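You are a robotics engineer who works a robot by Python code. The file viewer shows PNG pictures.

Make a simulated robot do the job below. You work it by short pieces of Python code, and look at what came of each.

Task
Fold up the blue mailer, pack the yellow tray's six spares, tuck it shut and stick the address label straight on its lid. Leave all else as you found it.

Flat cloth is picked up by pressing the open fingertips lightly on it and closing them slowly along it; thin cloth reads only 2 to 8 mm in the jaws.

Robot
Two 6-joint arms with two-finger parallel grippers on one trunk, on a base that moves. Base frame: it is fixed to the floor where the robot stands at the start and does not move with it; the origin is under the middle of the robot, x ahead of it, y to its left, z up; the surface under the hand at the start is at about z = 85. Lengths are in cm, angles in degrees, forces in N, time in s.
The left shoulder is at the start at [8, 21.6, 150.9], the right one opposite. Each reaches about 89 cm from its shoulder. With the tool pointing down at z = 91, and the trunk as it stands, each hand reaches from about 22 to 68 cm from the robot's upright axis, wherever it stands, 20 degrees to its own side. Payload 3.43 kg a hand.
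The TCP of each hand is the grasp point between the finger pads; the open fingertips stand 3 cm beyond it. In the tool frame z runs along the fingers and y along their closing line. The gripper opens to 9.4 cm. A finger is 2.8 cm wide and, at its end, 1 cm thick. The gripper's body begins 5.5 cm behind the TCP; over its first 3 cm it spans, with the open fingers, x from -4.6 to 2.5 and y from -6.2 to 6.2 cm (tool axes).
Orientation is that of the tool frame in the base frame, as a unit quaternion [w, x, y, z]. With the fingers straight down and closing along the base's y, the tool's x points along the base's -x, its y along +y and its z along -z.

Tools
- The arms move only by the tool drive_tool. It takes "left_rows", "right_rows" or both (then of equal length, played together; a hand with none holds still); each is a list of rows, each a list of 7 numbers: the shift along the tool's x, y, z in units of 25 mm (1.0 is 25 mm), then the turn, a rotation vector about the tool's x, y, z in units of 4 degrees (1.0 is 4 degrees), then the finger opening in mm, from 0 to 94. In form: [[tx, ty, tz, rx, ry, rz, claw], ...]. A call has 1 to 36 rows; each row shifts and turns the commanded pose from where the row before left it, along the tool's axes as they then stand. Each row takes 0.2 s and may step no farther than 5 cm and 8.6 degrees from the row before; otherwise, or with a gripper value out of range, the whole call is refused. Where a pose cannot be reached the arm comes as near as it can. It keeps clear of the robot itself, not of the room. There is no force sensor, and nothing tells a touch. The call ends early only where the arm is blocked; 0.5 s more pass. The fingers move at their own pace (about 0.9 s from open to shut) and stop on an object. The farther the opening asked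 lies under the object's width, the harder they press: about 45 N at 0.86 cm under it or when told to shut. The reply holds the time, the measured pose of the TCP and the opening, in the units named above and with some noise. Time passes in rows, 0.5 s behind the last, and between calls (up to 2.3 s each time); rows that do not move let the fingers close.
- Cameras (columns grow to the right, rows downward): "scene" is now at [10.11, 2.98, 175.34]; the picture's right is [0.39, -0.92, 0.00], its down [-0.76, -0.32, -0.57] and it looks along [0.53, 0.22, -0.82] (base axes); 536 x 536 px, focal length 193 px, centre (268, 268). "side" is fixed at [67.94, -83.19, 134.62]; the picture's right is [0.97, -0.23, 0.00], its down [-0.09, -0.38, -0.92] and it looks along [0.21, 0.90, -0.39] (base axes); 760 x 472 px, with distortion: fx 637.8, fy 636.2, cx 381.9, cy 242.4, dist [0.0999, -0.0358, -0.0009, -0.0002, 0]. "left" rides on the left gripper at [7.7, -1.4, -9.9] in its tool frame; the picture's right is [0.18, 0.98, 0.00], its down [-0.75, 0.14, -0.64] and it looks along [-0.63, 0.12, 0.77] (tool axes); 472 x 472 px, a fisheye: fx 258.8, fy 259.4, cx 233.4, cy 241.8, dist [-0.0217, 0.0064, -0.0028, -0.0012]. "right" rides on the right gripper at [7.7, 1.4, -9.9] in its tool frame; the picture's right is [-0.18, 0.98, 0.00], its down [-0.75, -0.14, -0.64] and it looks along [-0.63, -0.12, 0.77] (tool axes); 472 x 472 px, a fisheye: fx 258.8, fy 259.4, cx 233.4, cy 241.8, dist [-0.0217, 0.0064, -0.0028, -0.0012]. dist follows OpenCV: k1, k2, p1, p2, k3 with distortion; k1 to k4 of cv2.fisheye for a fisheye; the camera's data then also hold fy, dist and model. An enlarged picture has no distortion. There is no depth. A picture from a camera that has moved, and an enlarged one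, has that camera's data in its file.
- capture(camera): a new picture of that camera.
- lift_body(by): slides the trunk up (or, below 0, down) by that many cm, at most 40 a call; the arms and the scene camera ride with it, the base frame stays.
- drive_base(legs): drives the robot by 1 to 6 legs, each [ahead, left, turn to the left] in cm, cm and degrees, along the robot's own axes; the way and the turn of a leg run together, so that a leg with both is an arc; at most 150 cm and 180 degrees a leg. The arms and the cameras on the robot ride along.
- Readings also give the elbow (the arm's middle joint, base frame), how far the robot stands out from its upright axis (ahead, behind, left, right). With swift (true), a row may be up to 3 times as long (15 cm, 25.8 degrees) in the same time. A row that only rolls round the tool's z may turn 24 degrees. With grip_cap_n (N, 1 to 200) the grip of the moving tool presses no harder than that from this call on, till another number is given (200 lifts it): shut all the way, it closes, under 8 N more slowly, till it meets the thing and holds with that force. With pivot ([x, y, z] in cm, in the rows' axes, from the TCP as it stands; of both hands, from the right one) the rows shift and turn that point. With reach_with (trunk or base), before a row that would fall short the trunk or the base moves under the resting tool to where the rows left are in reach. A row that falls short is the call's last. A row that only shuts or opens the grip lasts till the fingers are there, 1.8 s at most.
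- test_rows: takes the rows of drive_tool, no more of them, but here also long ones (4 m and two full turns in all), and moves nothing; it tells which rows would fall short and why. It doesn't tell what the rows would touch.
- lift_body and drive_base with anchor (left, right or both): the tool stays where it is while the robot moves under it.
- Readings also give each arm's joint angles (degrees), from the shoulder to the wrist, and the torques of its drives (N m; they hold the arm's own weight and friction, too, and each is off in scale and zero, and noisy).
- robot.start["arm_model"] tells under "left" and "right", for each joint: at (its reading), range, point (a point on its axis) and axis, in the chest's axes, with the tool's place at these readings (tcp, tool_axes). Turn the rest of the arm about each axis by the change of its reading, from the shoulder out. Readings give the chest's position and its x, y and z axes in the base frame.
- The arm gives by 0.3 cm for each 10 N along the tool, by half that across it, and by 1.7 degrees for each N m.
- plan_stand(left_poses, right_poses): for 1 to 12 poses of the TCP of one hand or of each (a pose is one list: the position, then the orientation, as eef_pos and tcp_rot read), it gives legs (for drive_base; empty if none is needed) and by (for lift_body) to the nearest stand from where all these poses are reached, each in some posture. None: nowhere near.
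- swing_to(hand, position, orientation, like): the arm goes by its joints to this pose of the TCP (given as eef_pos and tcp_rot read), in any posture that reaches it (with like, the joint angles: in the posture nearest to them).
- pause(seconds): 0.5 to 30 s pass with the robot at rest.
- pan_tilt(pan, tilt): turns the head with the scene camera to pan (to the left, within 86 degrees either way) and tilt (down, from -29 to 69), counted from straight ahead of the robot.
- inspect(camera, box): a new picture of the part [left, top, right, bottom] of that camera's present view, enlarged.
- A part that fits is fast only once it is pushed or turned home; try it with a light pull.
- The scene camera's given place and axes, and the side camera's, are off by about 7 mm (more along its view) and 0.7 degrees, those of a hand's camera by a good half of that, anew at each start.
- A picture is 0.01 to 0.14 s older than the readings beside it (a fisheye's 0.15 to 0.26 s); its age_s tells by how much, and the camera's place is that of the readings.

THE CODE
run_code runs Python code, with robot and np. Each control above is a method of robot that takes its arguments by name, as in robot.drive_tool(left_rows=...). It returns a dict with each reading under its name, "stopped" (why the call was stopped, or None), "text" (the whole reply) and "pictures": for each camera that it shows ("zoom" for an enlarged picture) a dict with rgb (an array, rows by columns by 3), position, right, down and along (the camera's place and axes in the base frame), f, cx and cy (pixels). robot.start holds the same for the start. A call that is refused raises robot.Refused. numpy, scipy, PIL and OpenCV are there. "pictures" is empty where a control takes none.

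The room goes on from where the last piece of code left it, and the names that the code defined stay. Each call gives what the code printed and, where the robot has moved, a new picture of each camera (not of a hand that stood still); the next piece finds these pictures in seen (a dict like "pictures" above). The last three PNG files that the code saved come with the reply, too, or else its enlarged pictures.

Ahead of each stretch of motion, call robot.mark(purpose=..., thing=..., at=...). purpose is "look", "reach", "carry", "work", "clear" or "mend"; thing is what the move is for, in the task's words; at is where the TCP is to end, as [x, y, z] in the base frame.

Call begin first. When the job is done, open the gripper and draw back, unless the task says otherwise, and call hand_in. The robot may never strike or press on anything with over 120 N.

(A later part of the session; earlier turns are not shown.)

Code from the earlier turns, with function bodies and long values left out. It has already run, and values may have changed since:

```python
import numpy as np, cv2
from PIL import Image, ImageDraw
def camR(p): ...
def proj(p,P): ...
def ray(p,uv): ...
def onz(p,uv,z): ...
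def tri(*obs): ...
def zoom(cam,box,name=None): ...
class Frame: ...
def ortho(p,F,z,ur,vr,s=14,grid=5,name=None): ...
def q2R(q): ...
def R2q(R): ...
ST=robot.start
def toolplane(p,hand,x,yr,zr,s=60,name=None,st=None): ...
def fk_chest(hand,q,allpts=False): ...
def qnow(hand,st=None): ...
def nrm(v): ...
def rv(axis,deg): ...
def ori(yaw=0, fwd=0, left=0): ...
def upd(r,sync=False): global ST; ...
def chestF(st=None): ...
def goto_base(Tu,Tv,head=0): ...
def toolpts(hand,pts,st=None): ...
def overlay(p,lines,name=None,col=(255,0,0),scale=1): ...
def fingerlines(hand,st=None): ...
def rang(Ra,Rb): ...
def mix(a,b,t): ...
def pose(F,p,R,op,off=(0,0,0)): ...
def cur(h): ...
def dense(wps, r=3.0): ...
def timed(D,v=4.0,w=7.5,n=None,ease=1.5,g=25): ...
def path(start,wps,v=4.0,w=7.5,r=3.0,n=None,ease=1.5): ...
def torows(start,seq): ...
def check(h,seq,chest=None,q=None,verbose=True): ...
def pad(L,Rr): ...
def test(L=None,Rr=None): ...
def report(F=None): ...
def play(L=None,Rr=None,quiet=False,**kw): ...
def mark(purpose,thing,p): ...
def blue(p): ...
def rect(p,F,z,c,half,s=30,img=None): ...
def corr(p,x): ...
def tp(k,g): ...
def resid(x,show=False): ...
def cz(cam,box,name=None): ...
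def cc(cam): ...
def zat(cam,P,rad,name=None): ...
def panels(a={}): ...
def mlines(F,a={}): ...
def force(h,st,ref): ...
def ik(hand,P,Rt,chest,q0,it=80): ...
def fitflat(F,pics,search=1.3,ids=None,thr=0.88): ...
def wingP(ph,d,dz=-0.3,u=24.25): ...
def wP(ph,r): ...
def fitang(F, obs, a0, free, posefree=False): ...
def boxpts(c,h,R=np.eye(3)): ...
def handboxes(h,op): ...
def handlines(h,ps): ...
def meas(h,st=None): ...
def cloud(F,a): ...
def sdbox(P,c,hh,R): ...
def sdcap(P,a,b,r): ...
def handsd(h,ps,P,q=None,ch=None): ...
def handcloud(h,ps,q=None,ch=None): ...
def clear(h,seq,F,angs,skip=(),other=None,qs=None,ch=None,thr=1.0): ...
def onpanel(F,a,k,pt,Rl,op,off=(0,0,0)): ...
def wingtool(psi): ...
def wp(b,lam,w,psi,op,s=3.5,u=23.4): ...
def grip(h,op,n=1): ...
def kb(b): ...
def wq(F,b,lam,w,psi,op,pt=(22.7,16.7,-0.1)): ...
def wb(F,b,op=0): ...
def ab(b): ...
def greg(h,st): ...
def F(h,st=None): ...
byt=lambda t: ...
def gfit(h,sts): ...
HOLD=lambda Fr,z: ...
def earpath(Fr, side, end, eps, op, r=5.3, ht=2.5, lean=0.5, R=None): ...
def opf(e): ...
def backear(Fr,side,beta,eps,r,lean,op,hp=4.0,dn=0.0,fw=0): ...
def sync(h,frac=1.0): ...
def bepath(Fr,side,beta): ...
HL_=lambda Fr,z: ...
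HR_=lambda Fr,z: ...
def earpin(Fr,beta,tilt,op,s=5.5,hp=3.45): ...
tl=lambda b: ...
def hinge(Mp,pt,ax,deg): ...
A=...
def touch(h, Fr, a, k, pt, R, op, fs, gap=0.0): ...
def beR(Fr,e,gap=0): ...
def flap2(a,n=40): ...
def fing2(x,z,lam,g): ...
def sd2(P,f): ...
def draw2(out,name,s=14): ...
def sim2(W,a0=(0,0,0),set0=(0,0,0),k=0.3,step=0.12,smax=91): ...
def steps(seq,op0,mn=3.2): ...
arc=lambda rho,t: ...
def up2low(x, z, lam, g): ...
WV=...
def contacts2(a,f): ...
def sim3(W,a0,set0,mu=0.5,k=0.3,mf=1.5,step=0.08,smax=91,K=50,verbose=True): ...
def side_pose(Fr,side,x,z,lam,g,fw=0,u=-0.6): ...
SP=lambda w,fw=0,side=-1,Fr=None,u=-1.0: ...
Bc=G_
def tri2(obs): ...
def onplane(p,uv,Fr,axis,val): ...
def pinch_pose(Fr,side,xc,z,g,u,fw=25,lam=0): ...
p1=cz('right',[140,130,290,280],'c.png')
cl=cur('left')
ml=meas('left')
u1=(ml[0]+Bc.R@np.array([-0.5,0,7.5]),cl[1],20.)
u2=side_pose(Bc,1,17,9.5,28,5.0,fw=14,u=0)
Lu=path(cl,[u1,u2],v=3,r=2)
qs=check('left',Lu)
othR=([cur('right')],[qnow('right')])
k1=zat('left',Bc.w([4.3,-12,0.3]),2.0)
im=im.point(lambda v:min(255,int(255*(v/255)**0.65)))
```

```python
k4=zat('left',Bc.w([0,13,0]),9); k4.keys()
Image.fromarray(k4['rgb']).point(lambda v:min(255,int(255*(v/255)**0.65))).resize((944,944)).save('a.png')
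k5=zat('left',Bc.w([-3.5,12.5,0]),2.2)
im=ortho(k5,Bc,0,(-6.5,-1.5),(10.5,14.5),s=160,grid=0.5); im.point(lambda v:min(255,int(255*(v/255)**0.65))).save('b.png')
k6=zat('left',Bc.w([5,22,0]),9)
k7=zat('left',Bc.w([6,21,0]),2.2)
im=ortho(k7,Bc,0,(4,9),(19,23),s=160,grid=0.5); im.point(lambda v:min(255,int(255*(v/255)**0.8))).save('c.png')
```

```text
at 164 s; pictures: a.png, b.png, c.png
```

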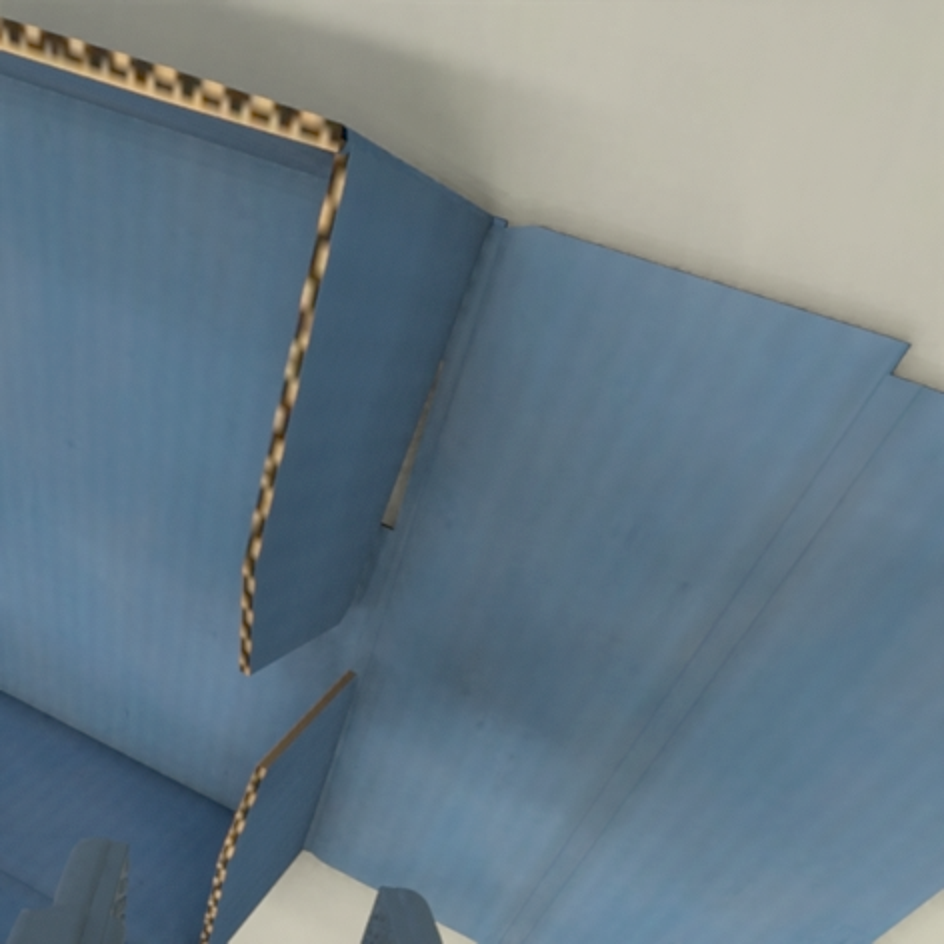

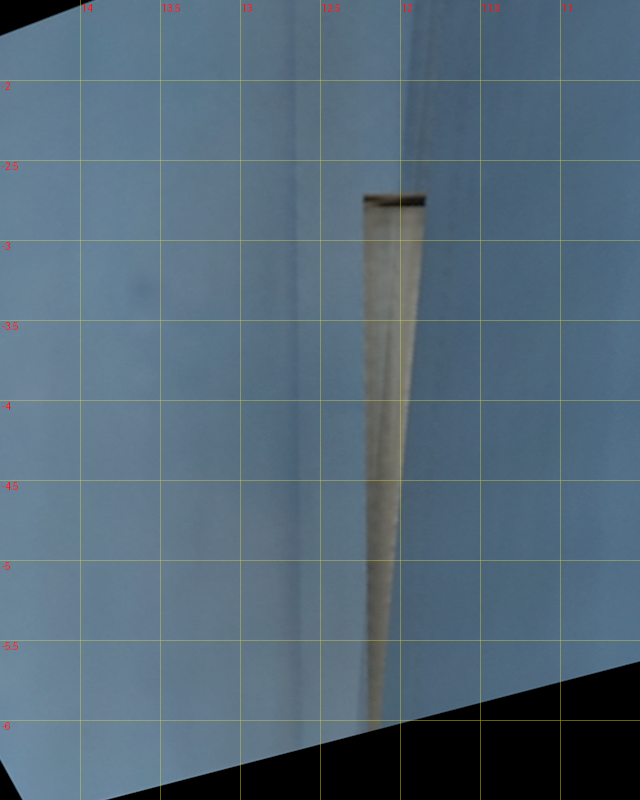

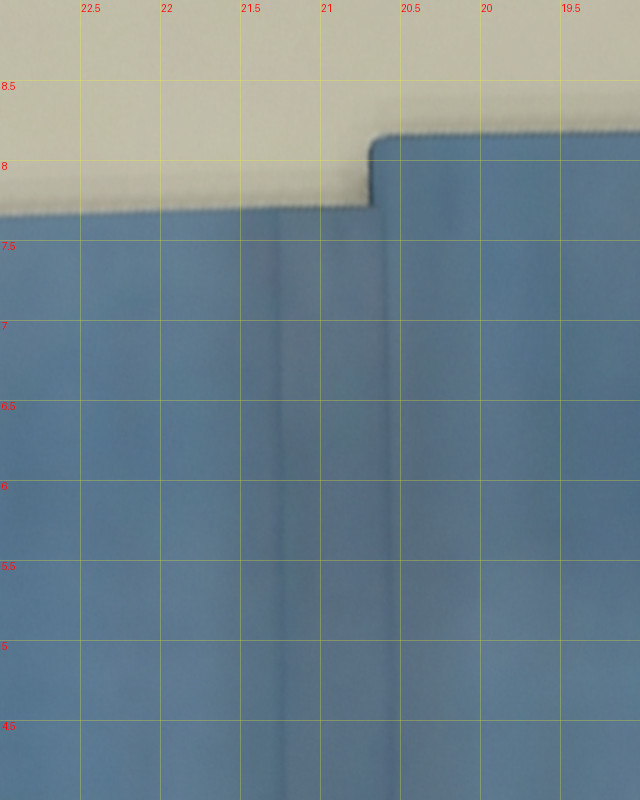

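```python
play(None,grip('right',16.8))
print(F('right'))
def tabpics(cam,side,Fr=None):
    Fr=Fr or Bc; ims=[]
    for u_ in (4.3,-4.3):
        k=zat(cam,Fr.w([u_,side*12,0.3]),2.0); ims.append(Image.fromarray(k['rgb']).crop((136,86,336,386)).resize((600,900),Image.BICUBIC).point(lambda v:min(255,int(255*(v/255)**0.65))))
    im=Image.new('RGB',(1200,900)); im.paste(ims[0],(0,0)); im.paste(ims[1],(600,0)); im.save('a.png')
tabpics('left',-1)
p1=cz('right',[140,130,290,280],'c.png')
```

```text
left at [-10.04   3.18  13.79] meas-cmd [-0.06  0.09 -0.06] rot err 0.1 open 5.02 tq [0.31, 8.42, -0.02, 5.66, 0.8, 0.29, -0.12]
right at [-10.58 -25.71   3.86] meas-cmd [-0.07 -0.08  0.94] rot err 1.5 open 1.69 tq [2.38, 5.26, -0.71, -0.19, 0.02, 0.21, 0.08]
t 165.2 chest z 150.88
[-9.48 -0.   23.31]
at 165 s; pictures: scene, side, a.png, c.png
```

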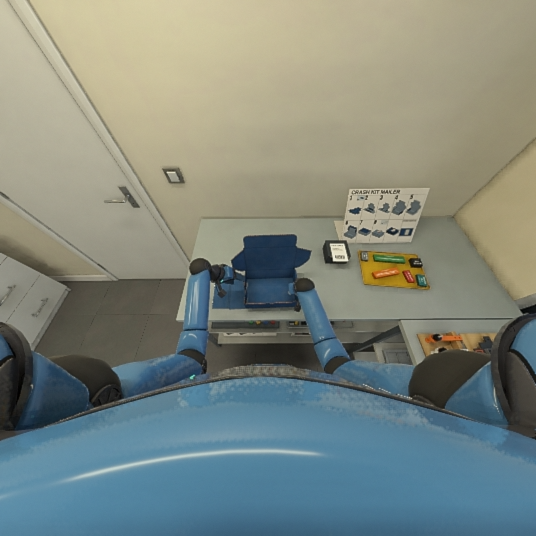

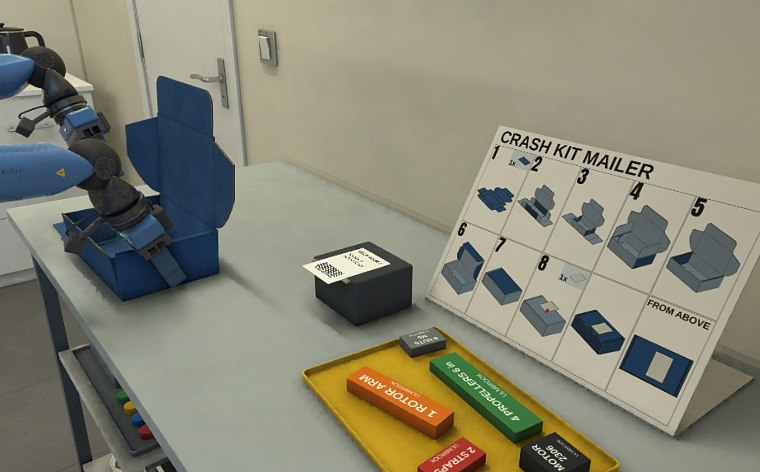

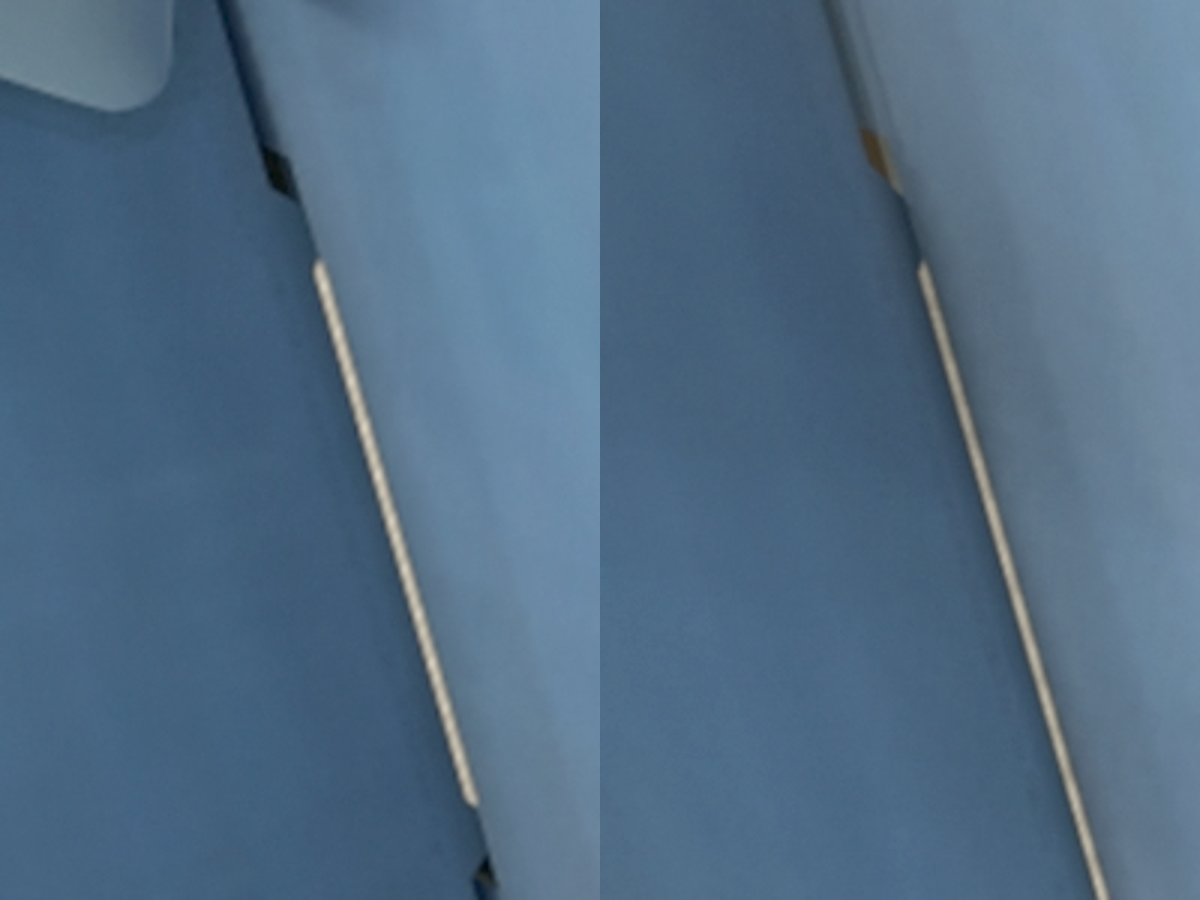

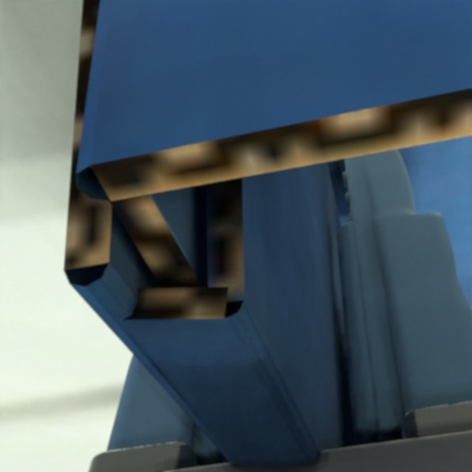

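```python
def about(ps,P,axis,deg):
    Rm=rv(axis,deg); return (P+Rm@(ps[0]-P),Rm@ps[1],ps[2])
c=cur('right'); Pr=c[0]+c[1]@np.array([2.5,0,-5.7])
t1=about(c,Pr,Bc.R[:,1],-6.5); t1=(t1[0]+Bc.R@np.array([-0.1,0,-0.15]),t1[1],t1[2])
print(Bc.l(Pr),Bc.l(t1[0]+t1[1]@np.array([1.4,0,3])))
r_=clear('right',[(t1[0]+np.array([0,0,1.0]),t1[1],t1[2])],Bc,A,skip=('sR','iR','rR','efR','ebR'),thr=1.5)
mark('work','blue mailer: right inner wall',t1)
play(None,path(c,[t1],n=4))
print(F('right'))
for s_ in (1,-1): print('pad corner',Bc.l(toolpts('right',[[1.4,s_*ST['right_opening']/2,3]])[0]))
tabpics('left',-1)
p1=cz('right',[140,160,290,310],'c.png')
```

```text
[ -5.12 -12.38   6.72] [  0.26 -12.38  -0.27]
right clearance {('base', 'tip+'): (0.8, 0), ('base', 'tip-'): (0.9, 0), ('efR', 'rail'): (-0.1, 0), ('sR', 'rail'): (-0.4, 0), ('sR', 'house'): (1.3, 0), ('rR', 'rail'): (-0.3, 0), ('rR', 'house'): (1.3, 0), ('iR', 'rail'): (-0.3, 0), ('iR', 'house'): (1.3, 0), 'bench': (1.0, 0)}
left at [-10.02   3.19  13.77] meas-cmd [-0.04  0.1  -0.08] rot err 0.1 open 5.02 tq [-0.12, 9.24, 0.07, 5.42, 0.78, 0.35, -0.02]
right at [-10.16 -25.71   4.27] meas-cmd [ 0.02 -0.1   0.95] rot err 2.1 open 1.69 tq [2.4, 1.99, -1.06, -2.17, -0.11, -0.4, 0.11]
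t 166.3 chest z 150.88
[-9.27  0.58 26.81]
pad corner [  0.16 -11.61   0.67]
pad corner [  0.16 -13.3    0.66]
at 166 s; pictures: scene, right, side, a.png, c.png
```

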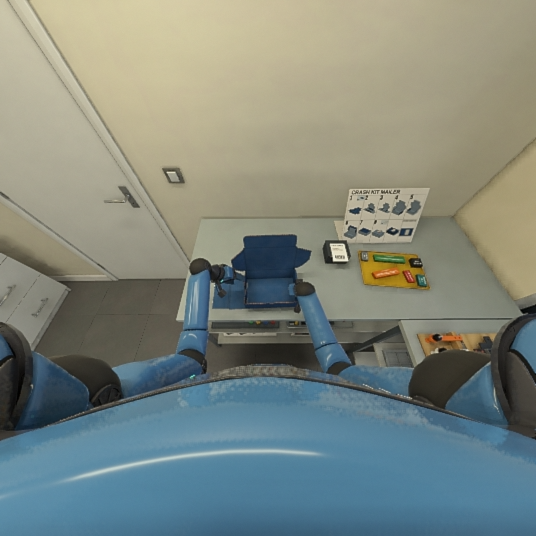

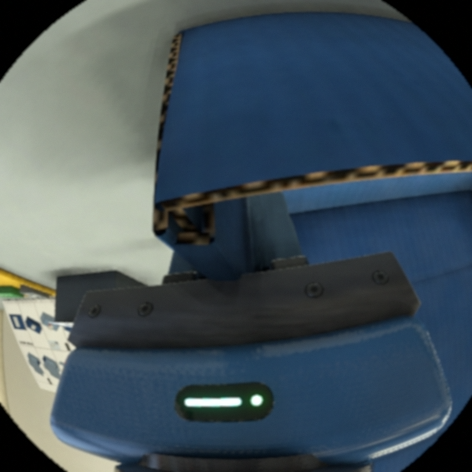

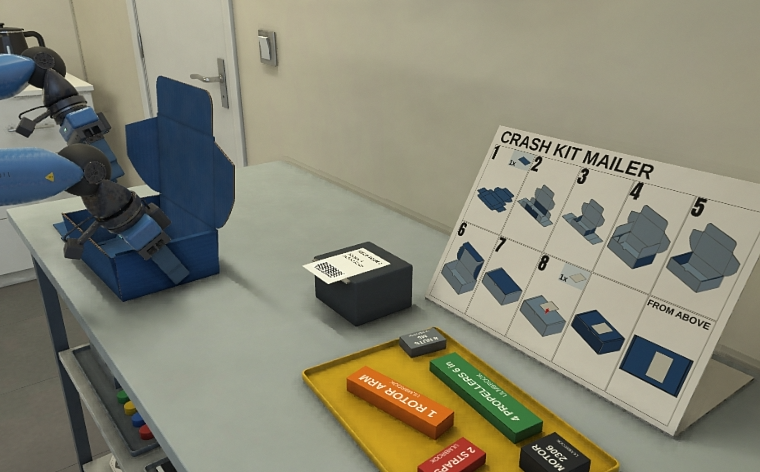

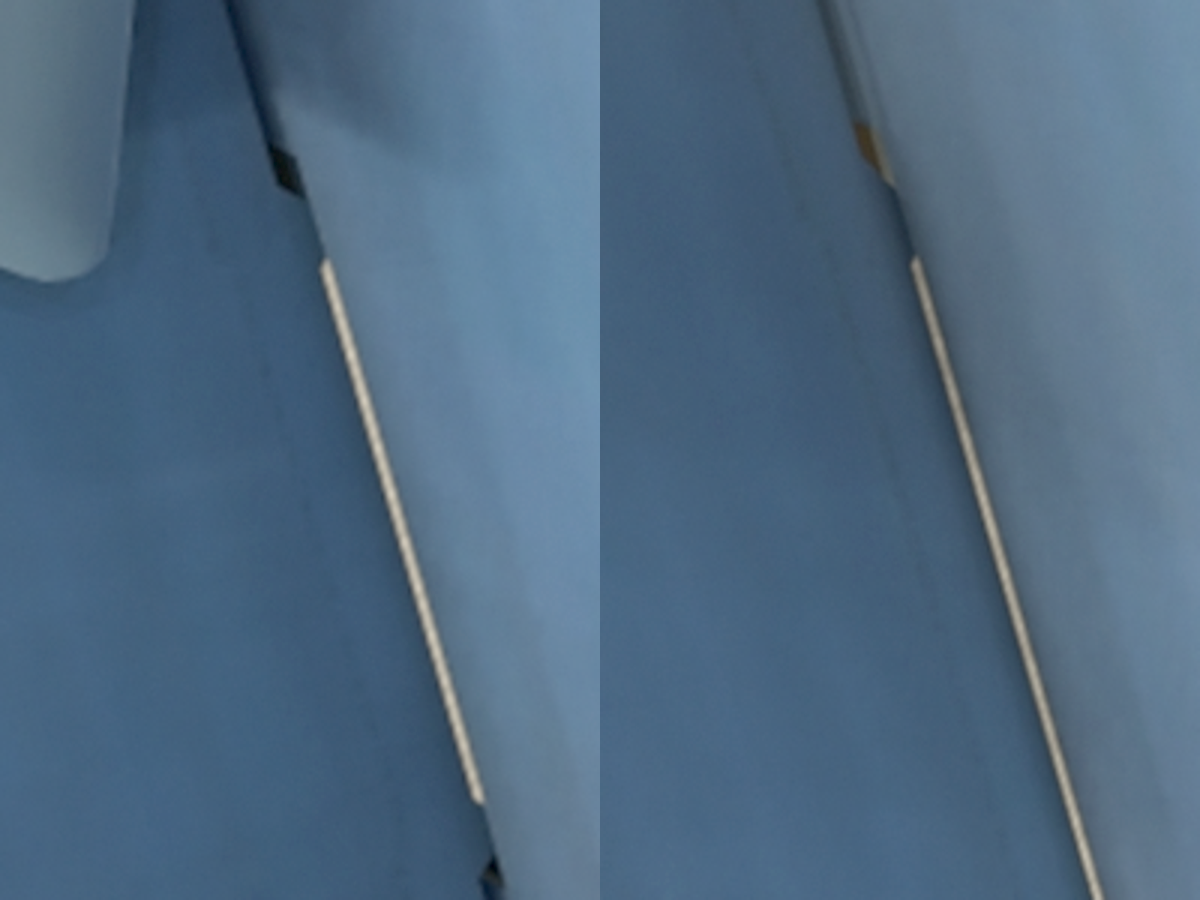

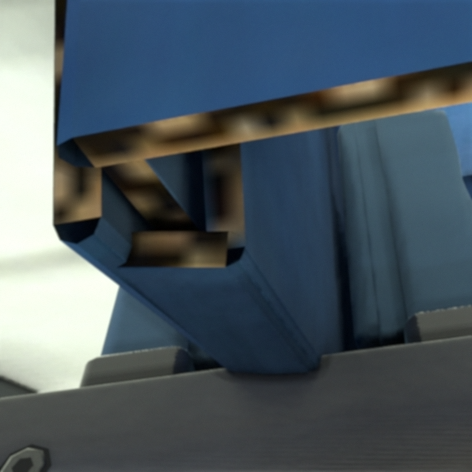

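```python
A.update(rR=80,iR=100)
Bn=fitflat(Bc,[zat('left',Bc.w([0,22,0]),11),zat('scene',Bc.w([0,22,0]),13)]); print(Bc.l(Bn.o),Bn.deg-Bc.deg)
wp=lambda u,v,z,fw=42: pose(Bc,[u,v,z],ori(0,fw,-8),3,(-1.4,0,3))
Lw1=path(cur('left'),[wp(4.2,15.0,13.0,36),wp(5.5,15.1,13.0)],v=2.5,r=1)
Lw2=path(Lw1[-1],[wp(8.8,16.2,12.9),wp(12.6,16.9,12.0)],v=1.6,r=1)
preL=side_pose(Bc,1,30.2,1.3,3.5,9.4,fw=0,u=-2.2)
Lw3=path(Lw2[-1],[wp(8,19,12,36),side_pose(Bc,1,27.5,7,5,7,fw=14,u=0),preL],v=3.2,r=2.5)
qs=check('left',Lw1+Lw2+Lw3); test(Lw1+Lw2+Lw3,None)
othR=([cur('right')],[qnow('right')])
r_=clear('left',Lw1,Bc,A,other=othR,qs=qs,thr=1.2)
r_=clear('left',Lw2[-1:],Bc,dict(A,wL=-25,lid=-17),other=othR,qs=qs[len(Lw1)+len(Lw2)-1:],thr=1.5)
r_=clear('left',Lw3[2:],Bc,dict(A,wL=8,lid=-4),other=othR,qs=qs[len(Lw1)+len(Lw2)+2:],thr=1.5)
print(len(Lw1),len(Lw2),len(Lw3))
overlay(cc('left'),mlines(Bn,A),'a.png',scale=2)
```

```text
n 2 median res 0.03 centre T [-10.16 -13.33   0.31] heading 26.33
[ 0.14 -0.1   0.  ] 0.7456589817188259
left rows 22 ik err 0.01 margin 29 jump 8 lowest(elbow/wrist/cam) 13.3 q end [  5.  12.  74.   4. -86.  -4.]
every row is in reach
left clearance {'bench': (9.5, 0), 'other hand': (17.8, 6), ('wL', 'tip+'): (0.5, 6)}
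left clearance {('wL', 'tip+'): (0.4, 0), ('wL', 'tip-'): (0.2, 0), 'bench': (10.3, 0), 'other hand': (20.7, 0)}
left clearance {'bench': (1.5, 5), 'other hand': (23.2, 0)}
7 7 8
at 166 s; pictures: scene, side, a.png
```

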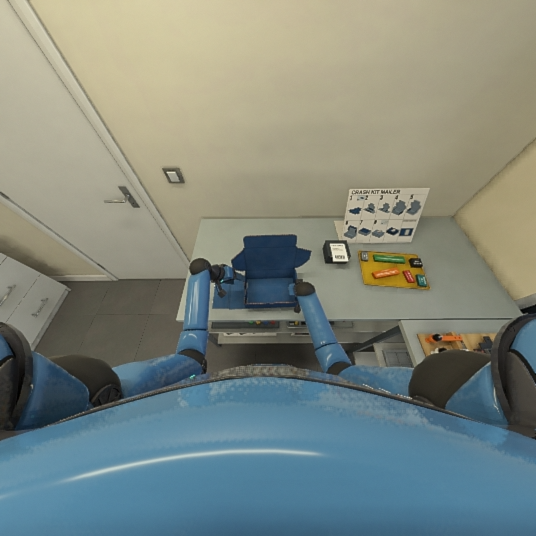

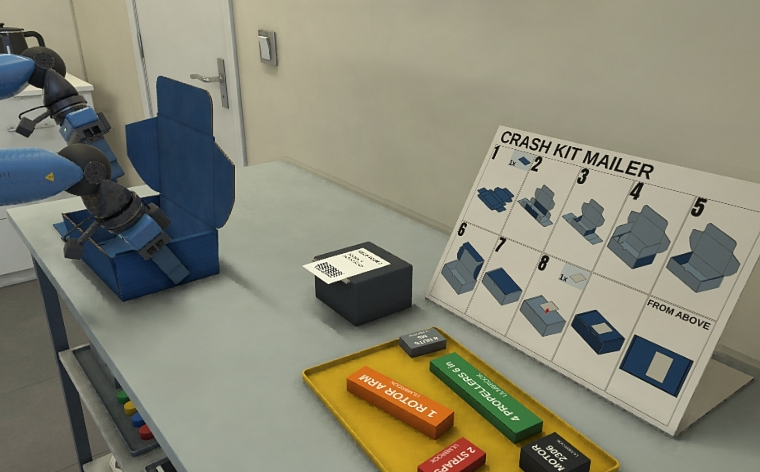

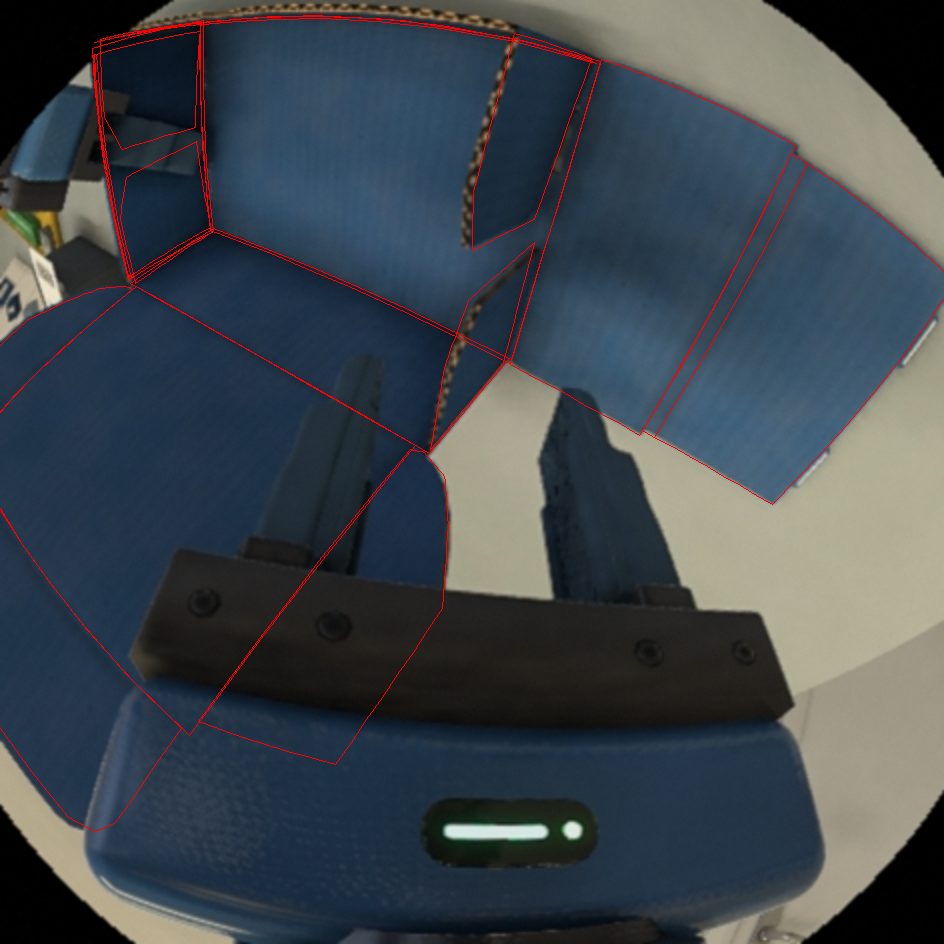

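```python
Bc=Frame((Bc.o+Bn.o)/2,(Bc.deg+Bn.deg)/2)
Lw=path(cur('left'),[wp(4.2,15.0,13.0,36),wp(8.8,16.2,12.9),wp(12.6,16.9,12.0)],v=2.0,r=1)
mark('work','blue mailer: left wing, out of the side wall\'s way',Lw[-1])
play(Lw,None,quiet=True)
ps_=zat('scene',Bc.w([8,10,10]),16,'a.png')
Lw3=path(cur('left'),[wp(8,19,12,36),side_pose(Bc,1,27.5,7,5,7,fw=14,u=0),preL],v=3.2,r=2.5)
mark('reach','blue mailer: left side wall',Lw3[-1])
play(Lw3,None)
print(F('right'))
ps_=zat('scene',Bc.w([6,12,10]),18); overlay(ps_,mlines(Bc,dict(A,wL=5,lid=-4)),'b.png')
overlay(cc('left'),mlines(Bc,dict(A,wL=5,lid=-4)),'c.png',scale=2)
```

```text
left at [-11.52  12.5    5.01] meas-cmd [0.07 0.07 0.12] rot err 0.3 open 9.36 tq [-0.13, 9.66, -0.37, 4.78, 0.12, 0.1, 0.0]
right at [-10.14 -25.72   4.27] meas-cmd [ 0.04 -0.11  0.95] rot err 2.2 open 1.69 tq [1.96, 2.17, -0.7, -2.49, -0.06, -0.52, 0.09]
t 170.7 chest z 150.88
[-9.61 -0.12 27.77]
at 171 s; pictures: scene, left, side, a.png, b.png, c.png
```

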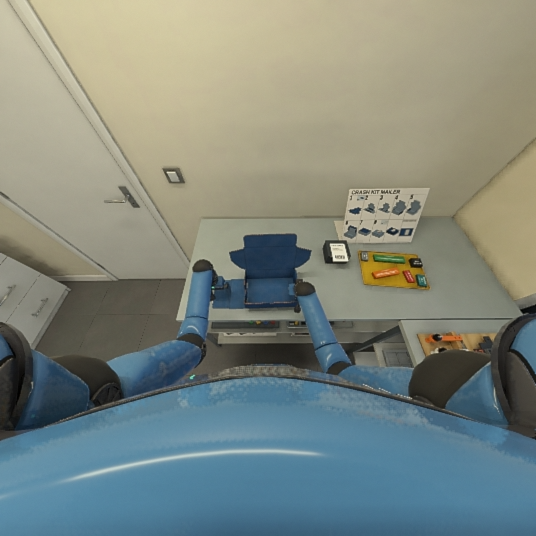

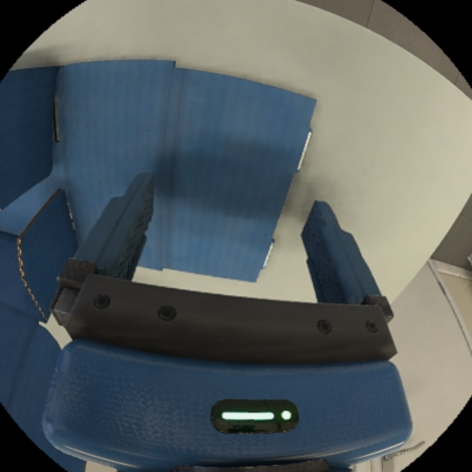

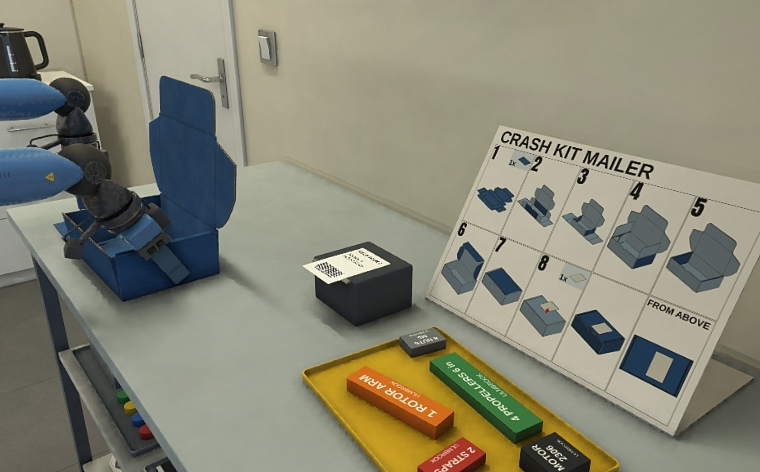

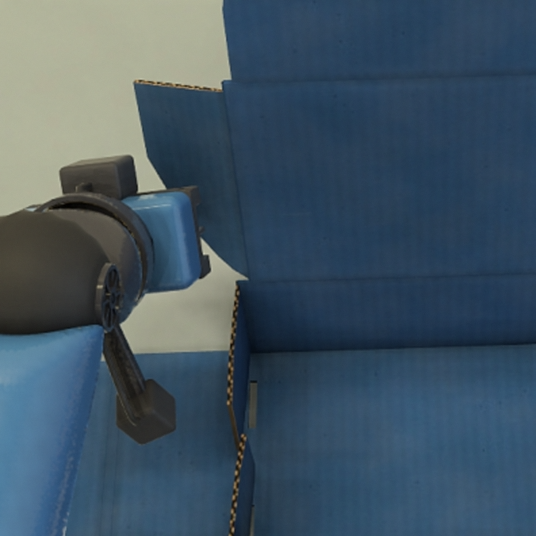

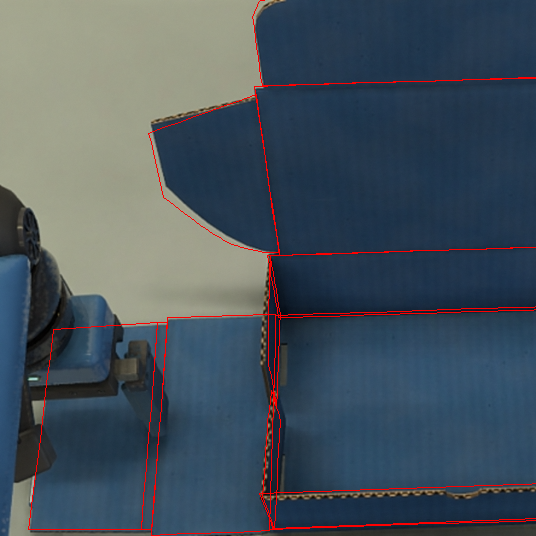

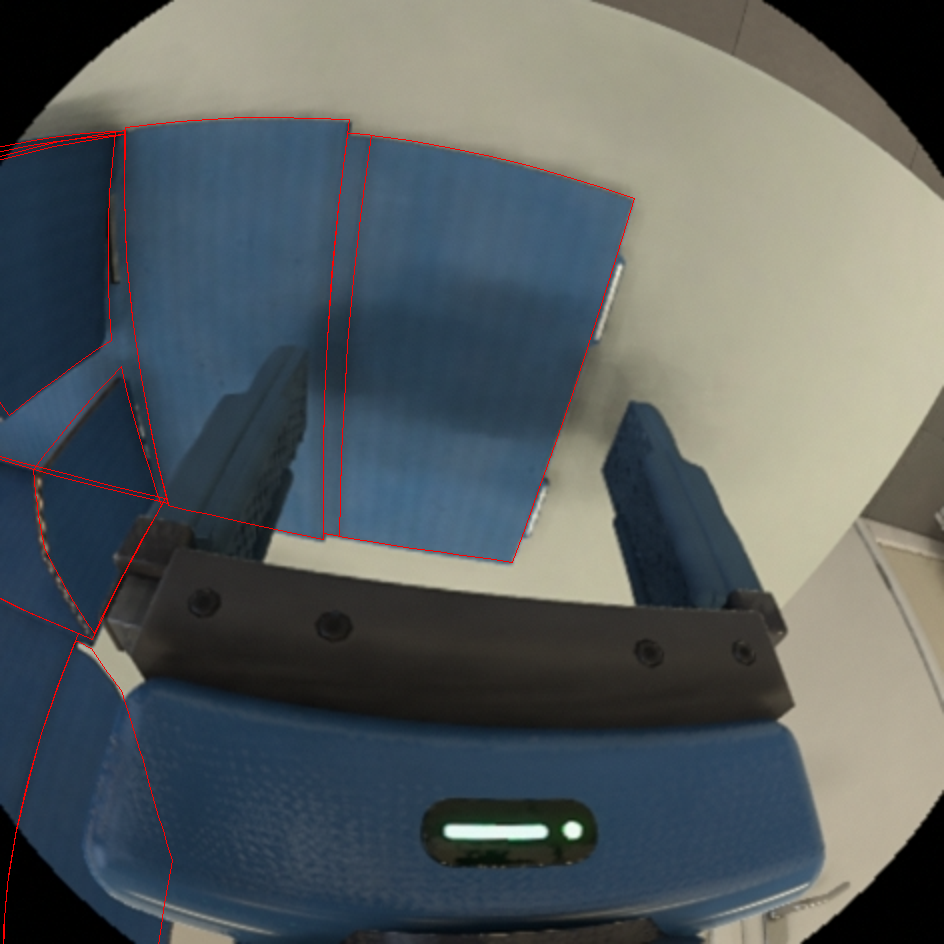

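```python
A.update(wL=-3,lid=-4)
SL=lambda w,fw=0,u=-2.2: side_pose(Bc,1,*w,fw=fw,u=u)
s0=path(cur('left'),[SL((29.6,-0.6,3.5,9.4))],v=1.2,ease=1); s0+=path(s0[-1],[SL((28.38,-0.6,3.5,9.4))],v=0.6,ease=1)
WA=[(28.3,0.4,3.5,9.4),(28.05,1.4,4,9.4),(27.7,2.5,6,9.4),(27.15,3.5,10,9.4),(26.4,4.5,19,9.4),(25.1,5.6,28,9.4),(23.9,6.3,32,9.4),(22.75,6.7,35,9.4)]
s1=path(s0[-1],[SL(w) for w in WA],v=0.9,w=5,r=0.3)
qs=check('left',s0+s1); test(s0+s1,None)
mark('reach','blue mailer: left side wall',s0[-1])
play(s0,None)
print(F('left'),F('right'))
pl_=zat('left',Bc.w([-1,28,0]),7); overlay(pl_,mlines(Bc,A),'c.png')
```

```text
left rows 20 ik err 0.01 margin 17 jump 5 lowest(elbow/wrist/cam) 11.5 q end [ 12.  12.  80.  35. -98.  -7.]
every row is in reach
left at [-11.57  11.03   3.36] meas-cmd [0.07 0.47 0.37] rot err 1.2 open 9.37 tq [-4.21, 7.84, 0.26, 3.65, 3.81, 0.14, 0.0]
right at [-10.14 -25.68   4.27] meas-cmd [ 0.04 -0.06  0.95] rot err 2.1 open 1.69 tq [1.34, 1.46, -0.94, -1.75, 0.35, -0.39, 0.06]
t 172.3 chest z 150.8
[-0.82 13.71  5.39] [-6.9  -1.54 24.73]
at 172 s; pictures: scene, left, side, c.png
```

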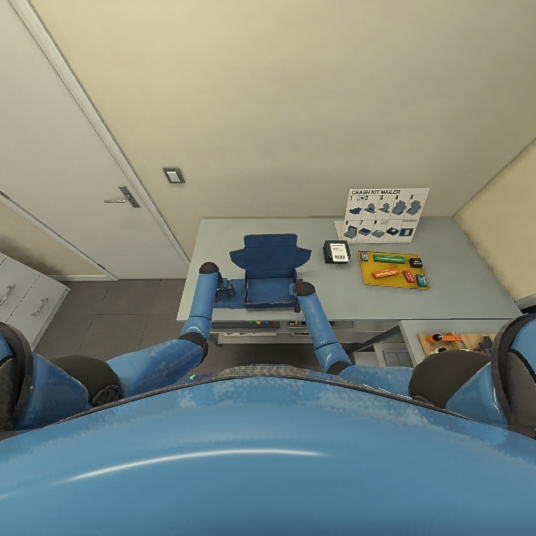

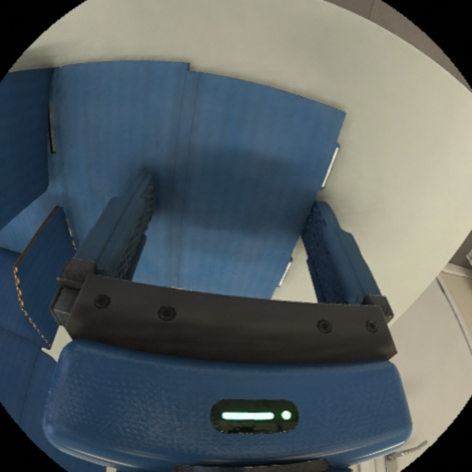

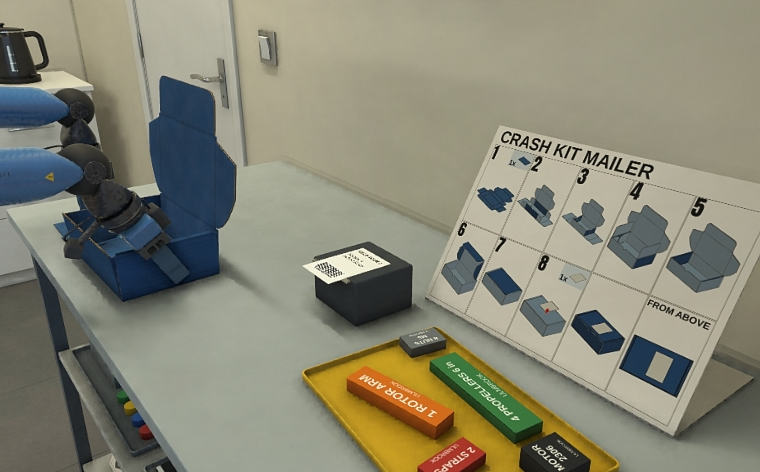

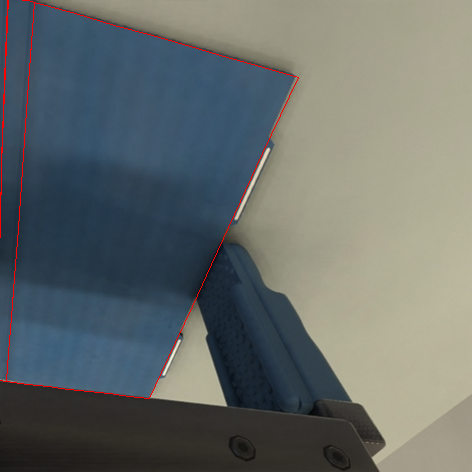

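```python
mark('work','blue mailer: left side wall',s1[-1])
play(s1,None)
print(F('left'),F('right'))
overlay(cc('left'),mlines(Bc,dict(A,iL=78)),'c.png',scale=2)
```

```text
left at [-11.44   7.52  12.63] meas-cmd [0.11 0.21 0.47] rot err 1.2 open 9.38 tq [-1.4, 6.58, -0.24, 2.33, 1.12, -0.01, -0.13]
right at [-10.16 -25.76   4.33] meas-cmd [ 0.02 -0.14  1.01] rot err 2.1 open 1.69 tq [0.92, 0.85, -0.76, -1.99, 0.19, -0.77, 0.26]
t 175.3 chest z 150.87
[-0.13  5.08  7.6 ] [-4.97 -1.45 23.89]
at 175 s; pictures: scene, left, side, c.png
```

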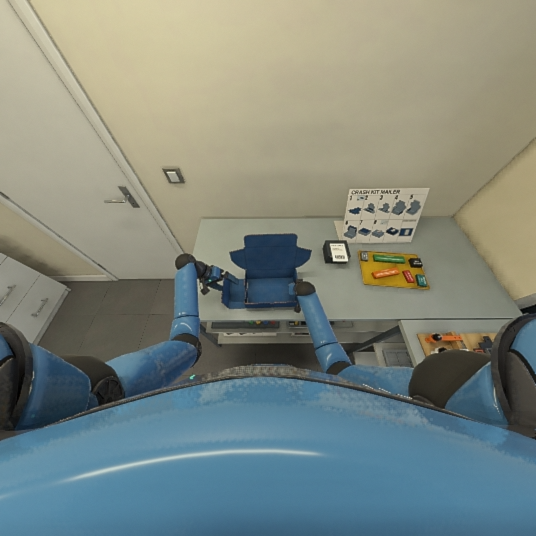

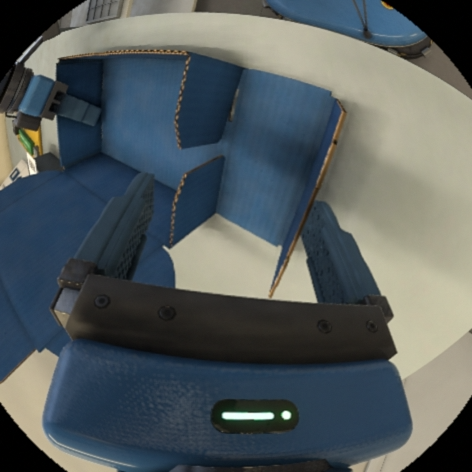

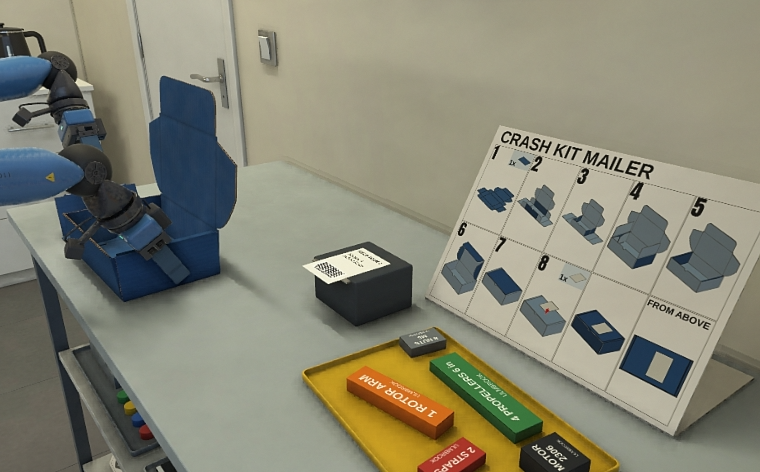

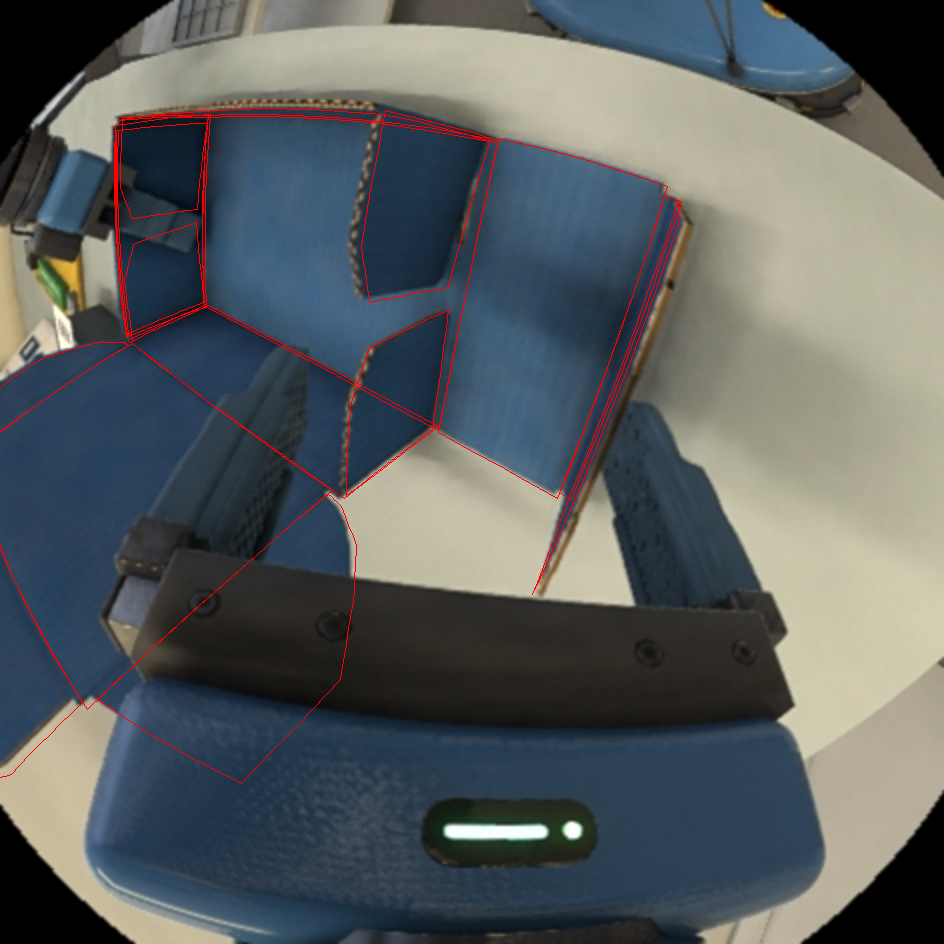

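```python
A.update(iL=35)
fw=24
la=path(cur('left'),[SL((25.0,7.0,39,9.4),3,-2),SL((28.5,6.2,47,6.0),11,-1.6),SL((30.7,4.8,54,0.3),20,-1.2),SL((30.3,2.5,55,0.3),fw,-1),SL((25.0,0.85,55,0.3),fw,-1)],v=1.7,w=6,r=1.2)
lb=steps(path(la[-1],[SL(w,fw*k,-1) for w,k in zip(WV,(1,1,.95,.85,.75,.65,.55))],v=1.25,w=5,r=0.5),3)
qs=check('left',la+lb); test(la+lb,None)
othR=([cur('right')],[qnow('right')])
r_=clear('left',la[3:],Bc,A,other=othR,qs=qs[3:],thr=1.5)
r_=clear('left',lb,Bc,A,skip=('sL','rL','iL'),other=othR,qs=qs[len(la):],thr=1.5)
print([round(s[2]) for s in la]); print(np.round(qs[6:14]))
```

```text
left rows 30 ik err 0.01 margin 17 jump 6 lowest(elbow/wrist/cam) 5.4 q end [  8.   6.  77.  52. -78. -10.]
every row is in reach
left clearance {'bench': (0.3, 11), 'other hand': (26.9, 0), ('iL', 'tip-'): (-0.2, 11), ('iL', 'fin-'): (-0.6, 11), ('iL', 'tip+'): (1.2, 11), ('iL', 'fin+'): (1.2, 11)}
left clearance {'bench': (0.6, 0), 'other hand': (15.8, 14), ('efL', 'tip+'): (0.7, 14), ('ebL', 'tip+'): (0.8, 14)}
[94, 94, 88, 79, 69, 59, 44, 28, 13, 3, 3, 3, 3, 3, 3]
[[ 30.  14.  67.  49. -92. -25.]
 [ 32.  15.  63.  51. -91. -29.]
 [ 34.  16.  57.  54. -89. -33.]
 [ 36.  17.  52.  56. -86. -37.]
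 [ 36.  17.  48.  59. -82. -40.]
 [ 34.  16.  48.  60. -80. -40.]
 [ 32.  15.  49.  60. -78. -40.]
 [ 30.  14.  49.  61. -77. -39.]]
at 175 s; pictures: scene, side
```

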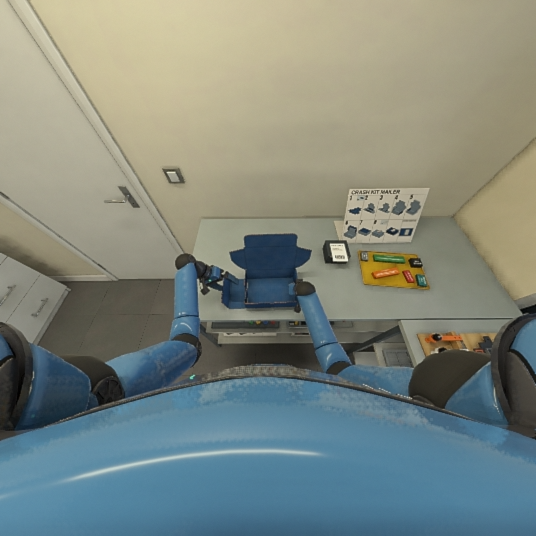

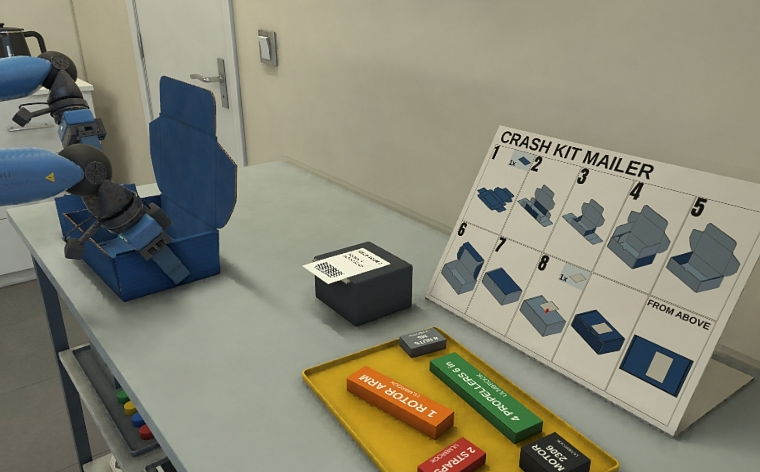

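```python
def lead(seq,k=1): return [(p,R,seq[min(i+k,len(seq)-1)][2]) for i,(p,R,o) in enumerate(seq)]
mark('reach','blue mailer: left side wall',la[-1])
play(lead(la),None)
print(F('left'),F('right'))
overlay(cc('left'),mlines(Bc,A),'c.png',scale=2)
```

```text
left at [-11.78  15.14   3.68] meas-cmd [0.09 0.83 0.5 ] rot err 0.4 open 0.32 tq [-5.87, 3.06, -0.37, 0.68, 0.19, -1.63, -0.16]
right at [-10.15 -25.74   4.33] meas-cmd [ 0.03 -0.12  1.01] rot err 2.2 open 1.7 tq [-1.69, 1.49, -0.65, -1.91, 1.26, -0.52, 0.23]
t 178.6 chest z 150.99
[-1.12 13.33  8.32] [-5.32 -7.42 24.68]
at 179 s; pictures: scene, left, side, c.png
```

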